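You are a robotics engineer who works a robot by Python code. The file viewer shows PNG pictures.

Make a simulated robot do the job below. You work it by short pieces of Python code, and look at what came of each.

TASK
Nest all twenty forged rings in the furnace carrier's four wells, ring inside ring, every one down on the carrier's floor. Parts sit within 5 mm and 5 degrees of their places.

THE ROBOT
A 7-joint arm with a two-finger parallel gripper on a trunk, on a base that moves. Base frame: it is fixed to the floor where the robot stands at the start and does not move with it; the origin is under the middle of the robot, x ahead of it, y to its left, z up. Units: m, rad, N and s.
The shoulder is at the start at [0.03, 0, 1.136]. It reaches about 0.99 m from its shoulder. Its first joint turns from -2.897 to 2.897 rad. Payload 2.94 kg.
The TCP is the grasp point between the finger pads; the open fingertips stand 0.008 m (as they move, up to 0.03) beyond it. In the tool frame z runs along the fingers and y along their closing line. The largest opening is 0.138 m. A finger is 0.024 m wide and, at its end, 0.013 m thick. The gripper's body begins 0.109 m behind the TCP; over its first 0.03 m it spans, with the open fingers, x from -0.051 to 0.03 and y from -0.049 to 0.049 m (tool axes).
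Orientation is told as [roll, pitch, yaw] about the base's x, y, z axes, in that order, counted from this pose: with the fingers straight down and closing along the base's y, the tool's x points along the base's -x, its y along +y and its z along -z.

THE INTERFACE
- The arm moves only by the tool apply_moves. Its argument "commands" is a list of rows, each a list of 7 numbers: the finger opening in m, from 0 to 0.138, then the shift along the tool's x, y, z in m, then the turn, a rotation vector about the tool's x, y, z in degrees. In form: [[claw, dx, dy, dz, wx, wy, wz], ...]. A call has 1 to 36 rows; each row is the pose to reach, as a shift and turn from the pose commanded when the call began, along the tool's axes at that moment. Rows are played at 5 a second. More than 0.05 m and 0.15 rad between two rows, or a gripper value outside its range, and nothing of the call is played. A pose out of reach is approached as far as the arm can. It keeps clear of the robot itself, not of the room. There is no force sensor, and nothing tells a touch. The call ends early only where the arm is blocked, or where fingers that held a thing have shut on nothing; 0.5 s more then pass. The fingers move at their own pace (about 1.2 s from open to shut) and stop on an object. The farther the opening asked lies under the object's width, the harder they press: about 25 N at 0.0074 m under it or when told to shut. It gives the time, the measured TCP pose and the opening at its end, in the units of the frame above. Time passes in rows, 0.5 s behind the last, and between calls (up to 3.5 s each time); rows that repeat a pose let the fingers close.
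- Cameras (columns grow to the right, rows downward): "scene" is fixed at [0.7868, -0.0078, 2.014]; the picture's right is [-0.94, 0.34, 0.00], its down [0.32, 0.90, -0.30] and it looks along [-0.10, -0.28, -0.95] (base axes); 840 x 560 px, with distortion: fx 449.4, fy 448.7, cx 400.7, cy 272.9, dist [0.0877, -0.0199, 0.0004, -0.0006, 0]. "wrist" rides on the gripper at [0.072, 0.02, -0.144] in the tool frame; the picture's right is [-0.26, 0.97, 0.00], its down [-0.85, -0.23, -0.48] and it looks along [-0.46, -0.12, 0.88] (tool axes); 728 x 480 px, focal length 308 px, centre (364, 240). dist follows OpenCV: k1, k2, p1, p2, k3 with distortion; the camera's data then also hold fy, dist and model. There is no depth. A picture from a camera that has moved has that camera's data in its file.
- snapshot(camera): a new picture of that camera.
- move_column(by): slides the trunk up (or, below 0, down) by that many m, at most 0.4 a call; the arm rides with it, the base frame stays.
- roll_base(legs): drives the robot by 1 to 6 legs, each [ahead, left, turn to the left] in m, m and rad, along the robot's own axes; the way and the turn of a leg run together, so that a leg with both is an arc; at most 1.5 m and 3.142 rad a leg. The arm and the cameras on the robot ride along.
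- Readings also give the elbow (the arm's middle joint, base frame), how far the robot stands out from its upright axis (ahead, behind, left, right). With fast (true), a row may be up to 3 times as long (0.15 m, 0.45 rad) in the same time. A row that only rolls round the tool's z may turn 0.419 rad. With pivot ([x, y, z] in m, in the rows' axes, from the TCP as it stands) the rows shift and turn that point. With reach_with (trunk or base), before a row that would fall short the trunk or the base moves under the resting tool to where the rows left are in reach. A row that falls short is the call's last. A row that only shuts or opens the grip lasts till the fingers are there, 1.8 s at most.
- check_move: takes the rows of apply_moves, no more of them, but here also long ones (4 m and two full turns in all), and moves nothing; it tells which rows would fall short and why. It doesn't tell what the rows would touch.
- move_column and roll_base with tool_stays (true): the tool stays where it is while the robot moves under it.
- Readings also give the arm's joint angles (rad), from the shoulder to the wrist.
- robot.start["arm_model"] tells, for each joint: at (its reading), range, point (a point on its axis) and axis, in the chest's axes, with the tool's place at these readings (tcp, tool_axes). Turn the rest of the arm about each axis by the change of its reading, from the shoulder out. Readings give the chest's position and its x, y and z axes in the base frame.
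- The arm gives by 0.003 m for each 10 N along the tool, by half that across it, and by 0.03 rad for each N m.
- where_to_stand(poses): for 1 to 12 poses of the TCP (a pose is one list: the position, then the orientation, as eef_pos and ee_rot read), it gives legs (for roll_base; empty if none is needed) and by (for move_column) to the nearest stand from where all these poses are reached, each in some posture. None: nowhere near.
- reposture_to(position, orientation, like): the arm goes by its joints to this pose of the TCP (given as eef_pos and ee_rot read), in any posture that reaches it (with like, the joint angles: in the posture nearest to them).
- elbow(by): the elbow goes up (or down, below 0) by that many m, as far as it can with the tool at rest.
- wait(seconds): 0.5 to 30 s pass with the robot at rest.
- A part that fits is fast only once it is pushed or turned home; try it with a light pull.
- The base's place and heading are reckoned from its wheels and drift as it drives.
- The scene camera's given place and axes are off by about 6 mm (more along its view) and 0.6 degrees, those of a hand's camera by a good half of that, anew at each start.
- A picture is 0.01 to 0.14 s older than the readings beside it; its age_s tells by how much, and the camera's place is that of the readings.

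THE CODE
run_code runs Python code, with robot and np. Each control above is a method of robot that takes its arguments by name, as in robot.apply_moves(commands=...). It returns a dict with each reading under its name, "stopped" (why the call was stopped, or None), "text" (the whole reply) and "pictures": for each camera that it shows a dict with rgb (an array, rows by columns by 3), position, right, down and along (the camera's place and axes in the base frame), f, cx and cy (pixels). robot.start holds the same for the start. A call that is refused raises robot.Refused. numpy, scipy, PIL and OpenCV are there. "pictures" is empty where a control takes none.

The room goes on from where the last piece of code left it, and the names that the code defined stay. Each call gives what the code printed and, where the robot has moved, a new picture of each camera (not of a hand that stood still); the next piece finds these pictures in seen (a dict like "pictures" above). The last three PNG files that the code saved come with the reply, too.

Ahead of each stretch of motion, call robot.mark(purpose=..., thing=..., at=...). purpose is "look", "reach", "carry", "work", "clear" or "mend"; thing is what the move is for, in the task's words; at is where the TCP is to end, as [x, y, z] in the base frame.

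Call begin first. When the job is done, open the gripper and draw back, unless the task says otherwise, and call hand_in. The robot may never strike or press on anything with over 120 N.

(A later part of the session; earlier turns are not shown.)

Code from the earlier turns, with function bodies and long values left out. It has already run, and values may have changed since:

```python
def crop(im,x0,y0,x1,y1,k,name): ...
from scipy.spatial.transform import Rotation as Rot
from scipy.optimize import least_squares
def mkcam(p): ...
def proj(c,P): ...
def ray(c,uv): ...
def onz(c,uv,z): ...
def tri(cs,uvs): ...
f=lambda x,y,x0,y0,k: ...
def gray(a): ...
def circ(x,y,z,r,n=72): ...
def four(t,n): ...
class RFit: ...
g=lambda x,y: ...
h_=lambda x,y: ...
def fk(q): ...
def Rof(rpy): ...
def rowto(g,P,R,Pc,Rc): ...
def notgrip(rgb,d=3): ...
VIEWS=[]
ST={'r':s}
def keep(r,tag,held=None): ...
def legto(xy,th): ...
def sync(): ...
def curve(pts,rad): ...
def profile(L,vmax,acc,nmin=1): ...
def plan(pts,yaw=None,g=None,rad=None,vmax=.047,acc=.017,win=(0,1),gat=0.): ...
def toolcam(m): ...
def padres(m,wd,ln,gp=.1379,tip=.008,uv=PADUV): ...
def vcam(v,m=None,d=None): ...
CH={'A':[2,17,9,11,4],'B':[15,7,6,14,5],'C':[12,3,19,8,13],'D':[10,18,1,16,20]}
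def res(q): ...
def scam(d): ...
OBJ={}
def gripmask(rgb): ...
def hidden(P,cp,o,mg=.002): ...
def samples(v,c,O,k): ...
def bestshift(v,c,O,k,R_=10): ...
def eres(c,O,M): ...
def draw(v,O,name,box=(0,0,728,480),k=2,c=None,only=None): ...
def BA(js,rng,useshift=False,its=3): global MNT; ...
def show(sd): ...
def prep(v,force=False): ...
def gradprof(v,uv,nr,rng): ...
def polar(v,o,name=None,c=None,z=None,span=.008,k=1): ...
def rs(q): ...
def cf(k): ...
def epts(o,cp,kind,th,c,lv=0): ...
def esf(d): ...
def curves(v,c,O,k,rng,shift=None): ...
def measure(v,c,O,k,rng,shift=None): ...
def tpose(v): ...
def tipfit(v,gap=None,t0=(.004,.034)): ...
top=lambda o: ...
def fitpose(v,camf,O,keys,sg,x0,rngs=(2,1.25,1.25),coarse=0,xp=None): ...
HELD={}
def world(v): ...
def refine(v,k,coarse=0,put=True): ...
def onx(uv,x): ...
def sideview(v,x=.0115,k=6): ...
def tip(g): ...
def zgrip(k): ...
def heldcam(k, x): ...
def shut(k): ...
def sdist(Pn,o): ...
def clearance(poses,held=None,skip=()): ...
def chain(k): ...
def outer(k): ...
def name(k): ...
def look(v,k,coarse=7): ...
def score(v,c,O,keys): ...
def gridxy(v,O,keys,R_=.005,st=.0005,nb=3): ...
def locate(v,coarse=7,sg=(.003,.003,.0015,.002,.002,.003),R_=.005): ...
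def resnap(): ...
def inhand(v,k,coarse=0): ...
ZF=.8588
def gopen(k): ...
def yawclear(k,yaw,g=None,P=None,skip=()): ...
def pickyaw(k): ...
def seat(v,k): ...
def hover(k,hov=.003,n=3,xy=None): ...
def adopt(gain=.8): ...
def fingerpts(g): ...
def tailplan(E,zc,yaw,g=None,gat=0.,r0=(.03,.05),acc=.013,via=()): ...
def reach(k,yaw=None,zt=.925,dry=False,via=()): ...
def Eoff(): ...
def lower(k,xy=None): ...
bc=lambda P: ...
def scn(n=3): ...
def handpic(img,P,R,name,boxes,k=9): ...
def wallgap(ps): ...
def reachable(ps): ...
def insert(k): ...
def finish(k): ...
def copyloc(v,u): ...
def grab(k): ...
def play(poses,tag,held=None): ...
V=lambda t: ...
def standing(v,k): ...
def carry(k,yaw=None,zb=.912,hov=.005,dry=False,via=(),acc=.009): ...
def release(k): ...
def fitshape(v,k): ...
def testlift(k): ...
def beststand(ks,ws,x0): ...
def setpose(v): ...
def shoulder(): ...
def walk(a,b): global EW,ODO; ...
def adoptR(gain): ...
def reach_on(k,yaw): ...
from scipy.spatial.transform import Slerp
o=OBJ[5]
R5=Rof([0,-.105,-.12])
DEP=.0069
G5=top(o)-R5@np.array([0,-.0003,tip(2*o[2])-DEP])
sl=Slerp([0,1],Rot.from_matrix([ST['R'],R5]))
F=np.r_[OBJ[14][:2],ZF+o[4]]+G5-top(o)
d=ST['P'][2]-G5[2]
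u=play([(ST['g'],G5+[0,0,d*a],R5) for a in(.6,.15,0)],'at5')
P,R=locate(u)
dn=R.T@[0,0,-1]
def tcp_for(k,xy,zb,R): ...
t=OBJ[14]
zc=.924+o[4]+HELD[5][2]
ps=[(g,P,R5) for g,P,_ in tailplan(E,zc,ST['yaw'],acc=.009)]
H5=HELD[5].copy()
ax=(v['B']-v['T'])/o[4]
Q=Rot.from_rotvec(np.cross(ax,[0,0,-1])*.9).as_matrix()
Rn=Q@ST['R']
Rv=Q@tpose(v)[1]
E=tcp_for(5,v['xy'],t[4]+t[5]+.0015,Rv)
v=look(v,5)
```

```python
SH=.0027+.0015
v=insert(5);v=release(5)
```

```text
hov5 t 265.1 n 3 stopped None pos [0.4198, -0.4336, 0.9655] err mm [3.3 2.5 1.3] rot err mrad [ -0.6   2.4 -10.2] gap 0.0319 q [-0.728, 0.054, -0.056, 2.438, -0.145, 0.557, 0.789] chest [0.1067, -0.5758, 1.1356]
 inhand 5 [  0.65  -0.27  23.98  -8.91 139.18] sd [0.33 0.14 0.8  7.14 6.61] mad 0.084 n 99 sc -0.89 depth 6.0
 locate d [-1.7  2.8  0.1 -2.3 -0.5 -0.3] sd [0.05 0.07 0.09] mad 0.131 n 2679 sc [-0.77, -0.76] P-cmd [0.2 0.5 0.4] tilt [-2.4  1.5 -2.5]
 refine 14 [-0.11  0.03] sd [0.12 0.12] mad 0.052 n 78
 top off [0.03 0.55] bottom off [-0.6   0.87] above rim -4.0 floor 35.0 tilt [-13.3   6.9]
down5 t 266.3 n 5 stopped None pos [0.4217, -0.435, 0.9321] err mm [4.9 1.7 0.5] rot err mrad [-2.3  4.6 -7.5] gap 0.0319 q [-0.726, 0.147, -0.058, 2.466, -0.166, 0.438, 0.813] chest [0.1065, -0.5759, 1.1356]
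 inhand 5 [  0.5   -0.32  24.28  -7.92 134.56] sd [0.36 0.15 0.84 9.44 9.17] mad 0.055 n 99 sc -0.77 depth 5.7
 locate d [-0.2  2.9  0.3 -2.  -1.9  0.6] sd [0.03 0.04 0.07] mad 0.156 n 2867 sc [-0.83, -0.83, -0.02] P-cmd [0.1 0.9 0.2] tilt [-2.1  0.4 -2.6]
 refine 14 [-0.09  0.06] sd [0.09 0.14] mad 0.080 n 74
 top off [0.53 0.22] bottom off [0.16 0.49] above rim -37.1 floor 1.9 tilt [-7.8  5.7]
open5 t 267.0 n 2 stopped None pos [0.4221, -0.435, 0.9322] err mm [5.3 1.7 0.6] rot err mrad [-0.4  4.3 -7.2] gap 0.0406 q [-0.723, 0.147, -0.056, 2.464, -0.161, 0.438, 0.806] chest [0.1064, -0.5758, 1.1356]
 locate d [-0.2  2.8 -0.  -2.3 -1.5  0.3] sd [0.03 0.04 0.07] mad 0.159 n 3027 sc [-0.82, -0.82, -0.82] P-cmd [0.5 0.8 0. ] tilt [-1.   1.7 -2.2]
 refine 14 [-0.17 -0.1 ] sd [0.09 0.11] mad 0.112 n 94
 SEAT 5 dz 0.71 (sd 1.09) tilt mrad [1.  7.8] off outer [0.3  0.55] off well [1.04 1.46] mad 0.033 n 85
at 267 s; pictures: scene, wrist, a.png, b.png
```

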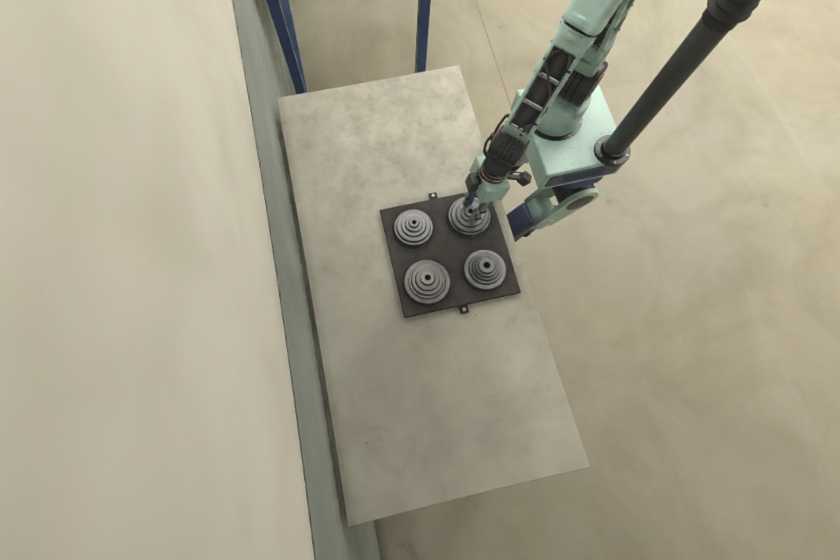

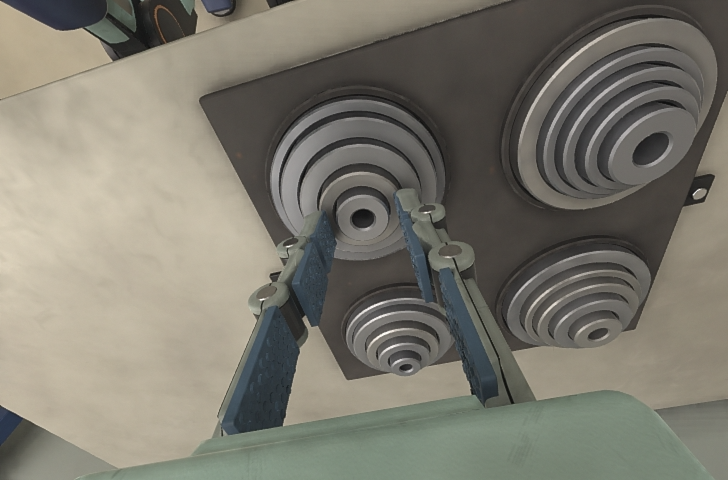

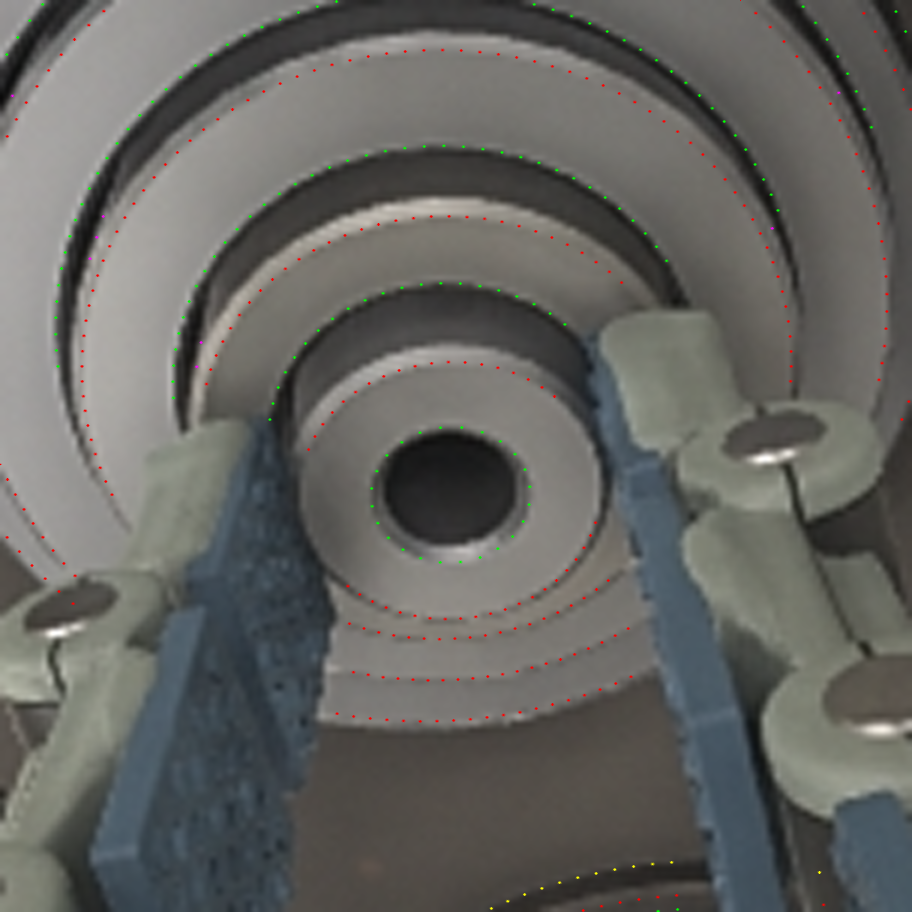

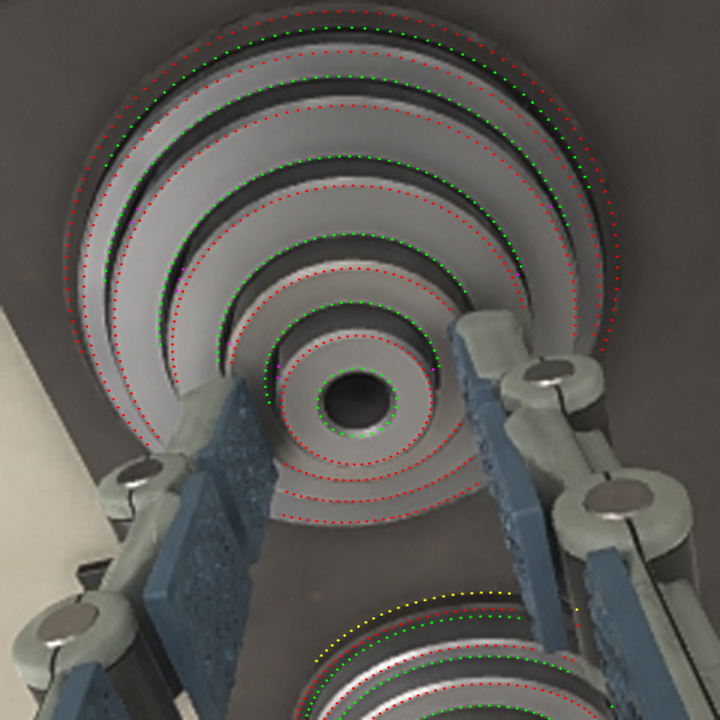

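```python
E=ST['P']+[0,0,.13];Rn=ST['R'].copy()
robot.mark(purpose='clear',thing='furnace carrier',at=[float(a) for a in E])
ps=[(g,P,Rn) for g,P,_ in plan([E],g=.138,acc=.013,gat=.35)];reachable(ps)
v=play(ps,'end');locate(v);draw(v,world(v),'a.png')
tags=[u['tag'] for u in VIEWS]
for n,c in CH.items():
    i0=tags.index('open%d'%c[-1]) if n!='B' else tags.index('open5')
    us=[u for u in VIEWS[i0:] if u['held'] is None and u['tag'][:3] in('ope','via','wal','end')]
    for k in c:
        Ms=[(vcam(u),measure(u,vcam(u),OBJ,k,1.5)) for u in us];Ms=[m for m in Ms if m[1]];T=top(OBJ[k])
        def rs(x):
            Rr=Rot.from_rotvec([x[3]/1000,x[4]/1000,0]).as_matrix()
            return np.concatenate([eres(dict(c_,p=T+Rr.T@(c_['p']-T-x[:3]/1000),R=Rr.T@c_['R']),OBJ,M) for c_,M in Ms])
        r=least_squares(rs,np.zeros(5),loss='soft_l1',f_scale=.3)
        print(n,name(k),'views',len(Ms),'over floor %.2f mm, tilt %.2f deg, off well centre %.2f mm, mad %.2f'%(r.x[2],np.degrees(np.hypot(*r.x[3:])/1000),np.linalg.norm((OBJ[k][:2]-OBJ['w'+n][:2])*1000+r.x[:2]),np.median(np.abs(r.fun))))
crop(scn(),365,175,535,330,6,'b.png')
```

```text
end t 268.9 n 7 stopped None pos [0.4189, -0.4358, 1.0614] err mm [ 2.1  0.9 -0.2] rot err mrad [ 0.6 -3.8 -8. ] gap 0.1378 q [-0.787, -0.152, -0.108, 2.311, -0.124, 0.885, 0.75] chest [0.1065, -0.5759, 1.1361]
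 locate d [-0.4  3.7  0.1 -1.8 -1.6  1.3] sd [0.18 0.22 0.17] mad 0.144 n 2296 sc [-0.54, -0.54, -0.54] P-cmd [-0.8 -0.4 -0.5] tilt [ 0.8 -3.9 -1.4]
A forged ring, 122 mm views 5 over floor 0.06 mm, tilt 0.22 deg, off well centre 0.46 mm, mad 0.13
A forged ring, 97 mm views 5 over floor -0.15 mm, tilt 0.07 deg, off well centre 0.52 mm, mad 0.12
A forged ring, 82 mm views 5 over floor -0.12 mm, tilt 0.12 deg, off well centre 0.12 mm, mad 0.13
A forged ring, 62 mm views 5 over floor -0.02 mm, tilt 0.12 deg, off well centre 0.45 mm, mad 0.12
A forged ring, 37 mm views 3 over floor 0.05 mm, tilt 0.10 deg, off well centre 0.46 mm, mad 0.11
B forged ring, 117 mm views 2 over floor 0.33 mm, tilt 0.14 deg, off well centre 0.78 mm, mad 0.09
B forged ring, 102 mm views 2 over floor 0.58 mm, tilt 0.82 deg, off well centre 0.49 mm, mad 0.14
B forged ring, 77 mm views 2 over floor 0.46 mm, tilt 0.95 deg, off well centre 1.07 mm, mad 0.11
B forged ring, 52 mm views 2 over floor 0.40 mm, tilt 0.43 deg, off well centre 1.16 mm, mad 0.09
B forged ring, 32 mm views 2 over floor 0.23 mm, tilt 0.15 deg, off well centre 1.88 mm, mad 0.08
C forged ring, 112 mm views 7 over floor -0.07 mm, tilt 0.32 deg, off well centre 0.53 mm, mad 0.15
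C forged ring, 87 mm views 5 over floor 0.06 mm, tilt 0.18 deg, off well centre 0.36 mm, mad 0.15
C forged ring, 72 mm views 5 over floor -0.01 mm, tilt 0.03 deg, off well centre 0.31 mm, mad 0.13
C forged ring, 57 mm views 5 over floor 0.00 mm, tilt 0.12 deg, off well centre 0.25 mm, mad 0.11
C forged ring, 42 mm views 5 over floor 0.06 mm, tilt 0.22 deg, off well centre 0.99 mm, mad 0.11
D forged ring, 107 mm views 19 over floor 0.12 mm, tilt 0.26 deg, off well centre 0.72 mm, mad 0.13
D forged ring, 92 mm views 19 over floor 0.12 mm, tilt 0.30 deg, off well centre 1.36 mm, mad 0.14
D forged ring, 67 mm views 19 over floor 0.04 mm, tilt 0.04 deg, off well centre 1.36 mm, mad 0.13
D forged ring, 47 mm views 19 over floor 0.08 mm, tilt 0.18 deg, off well centre 1.41 mm, mad 0.11
D forged ring, 27 mm views 19 over floor 0.02 mm, tilt 0.25 deg, off well centre 1.14 mm, mad 0.14
at 269 s; pictures: scene, wrist, a.png, b.png
```

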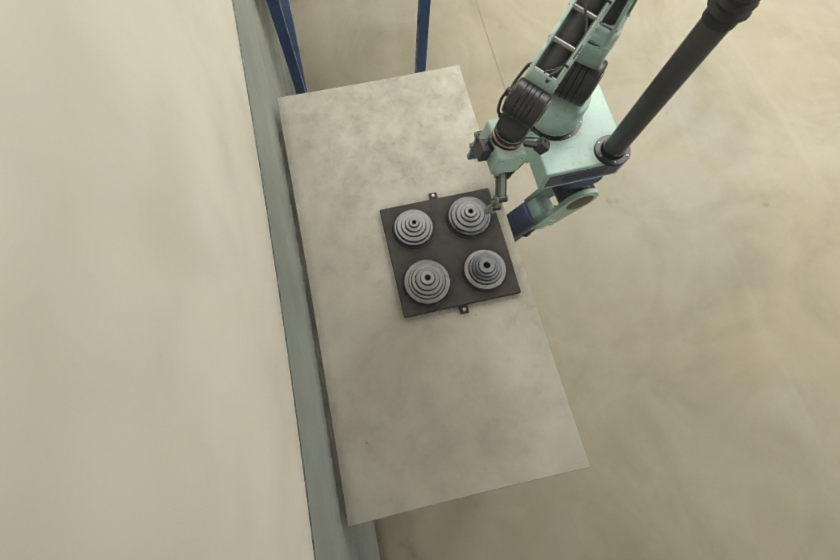

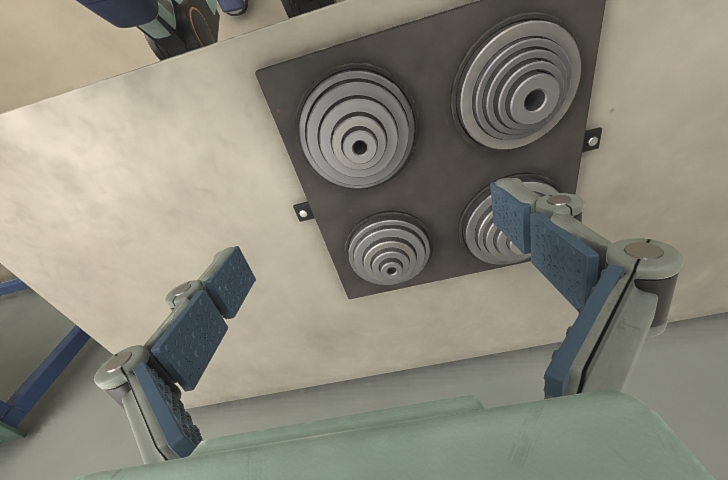

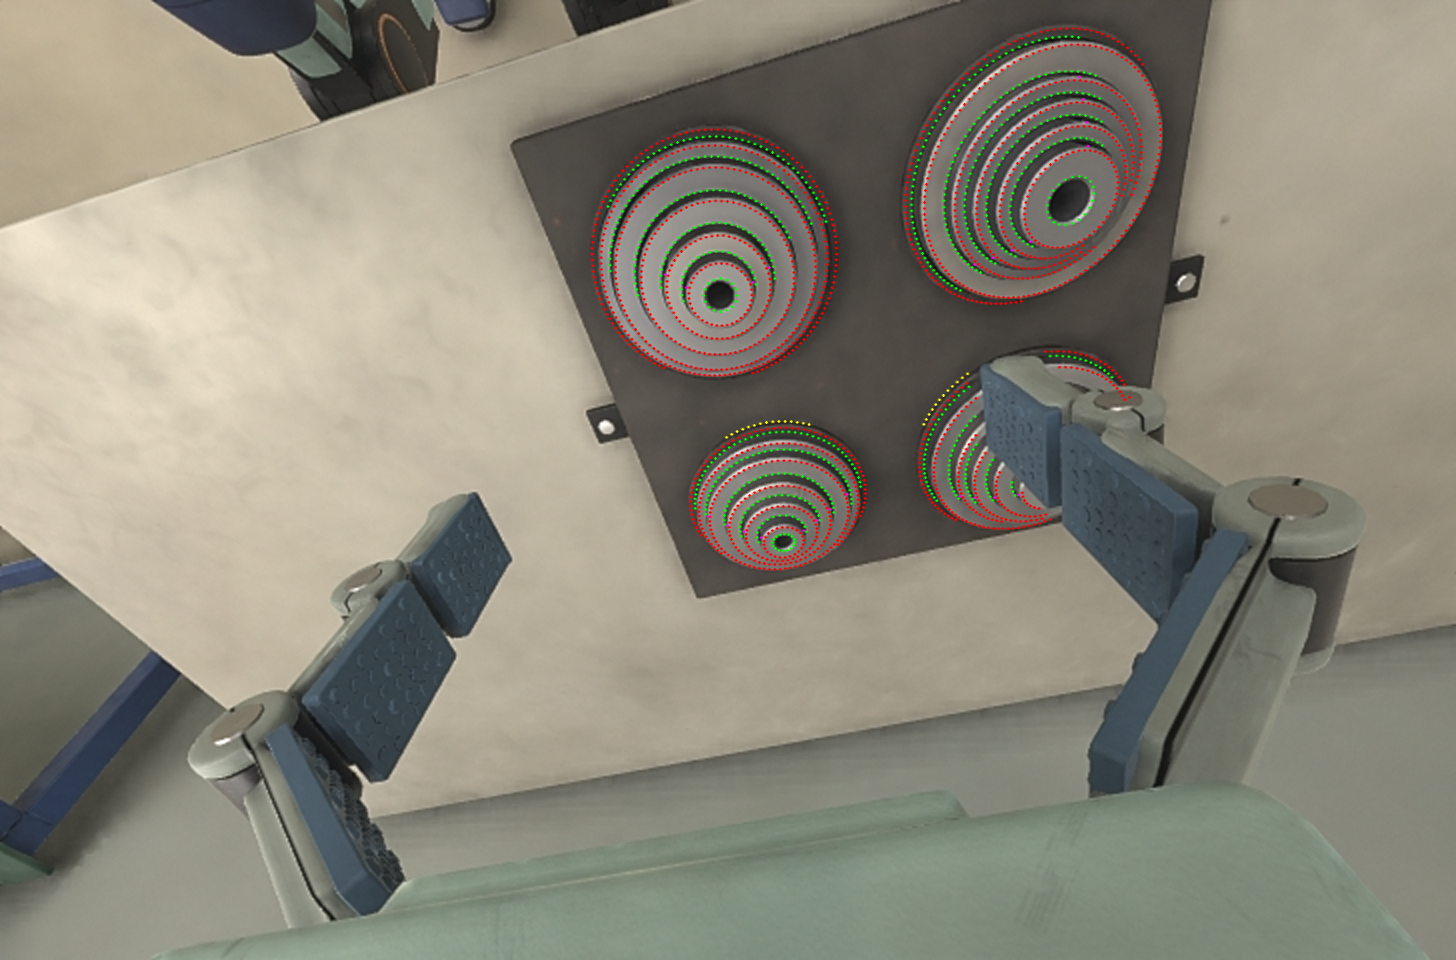

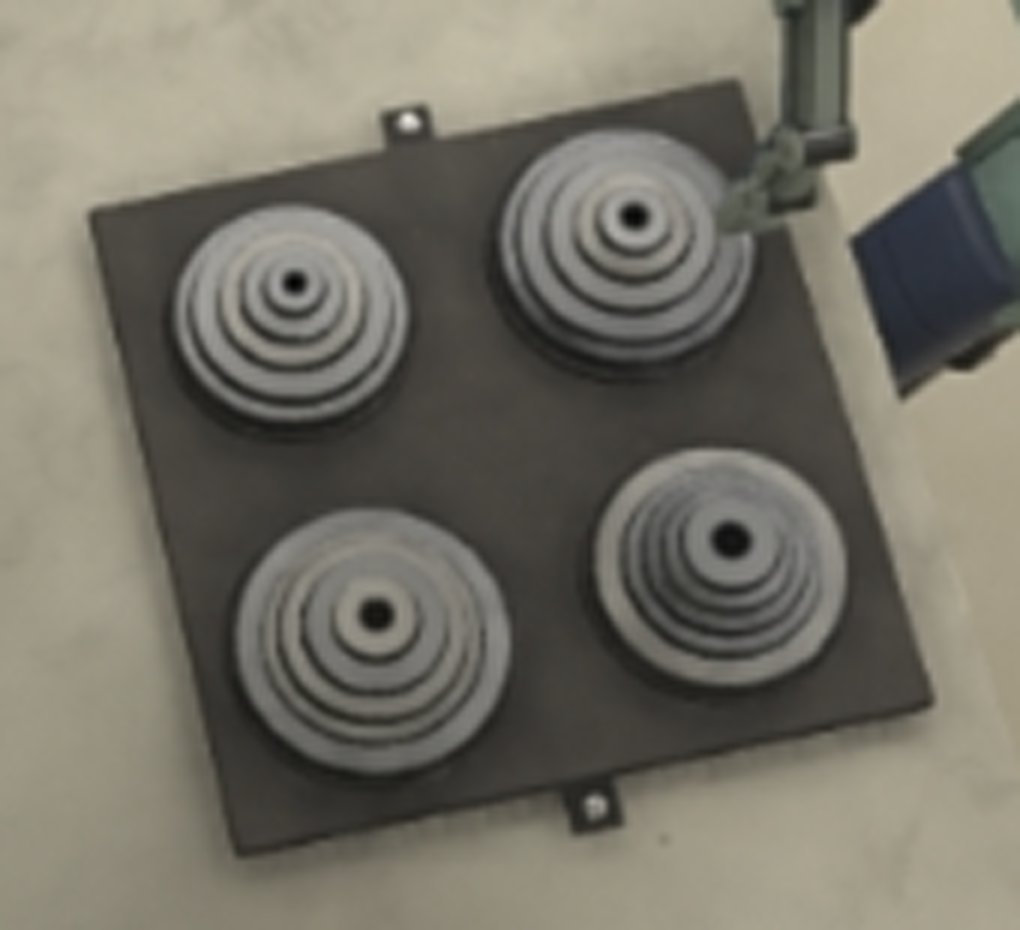

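Request:
hand_in()

```text
Handed in.
```

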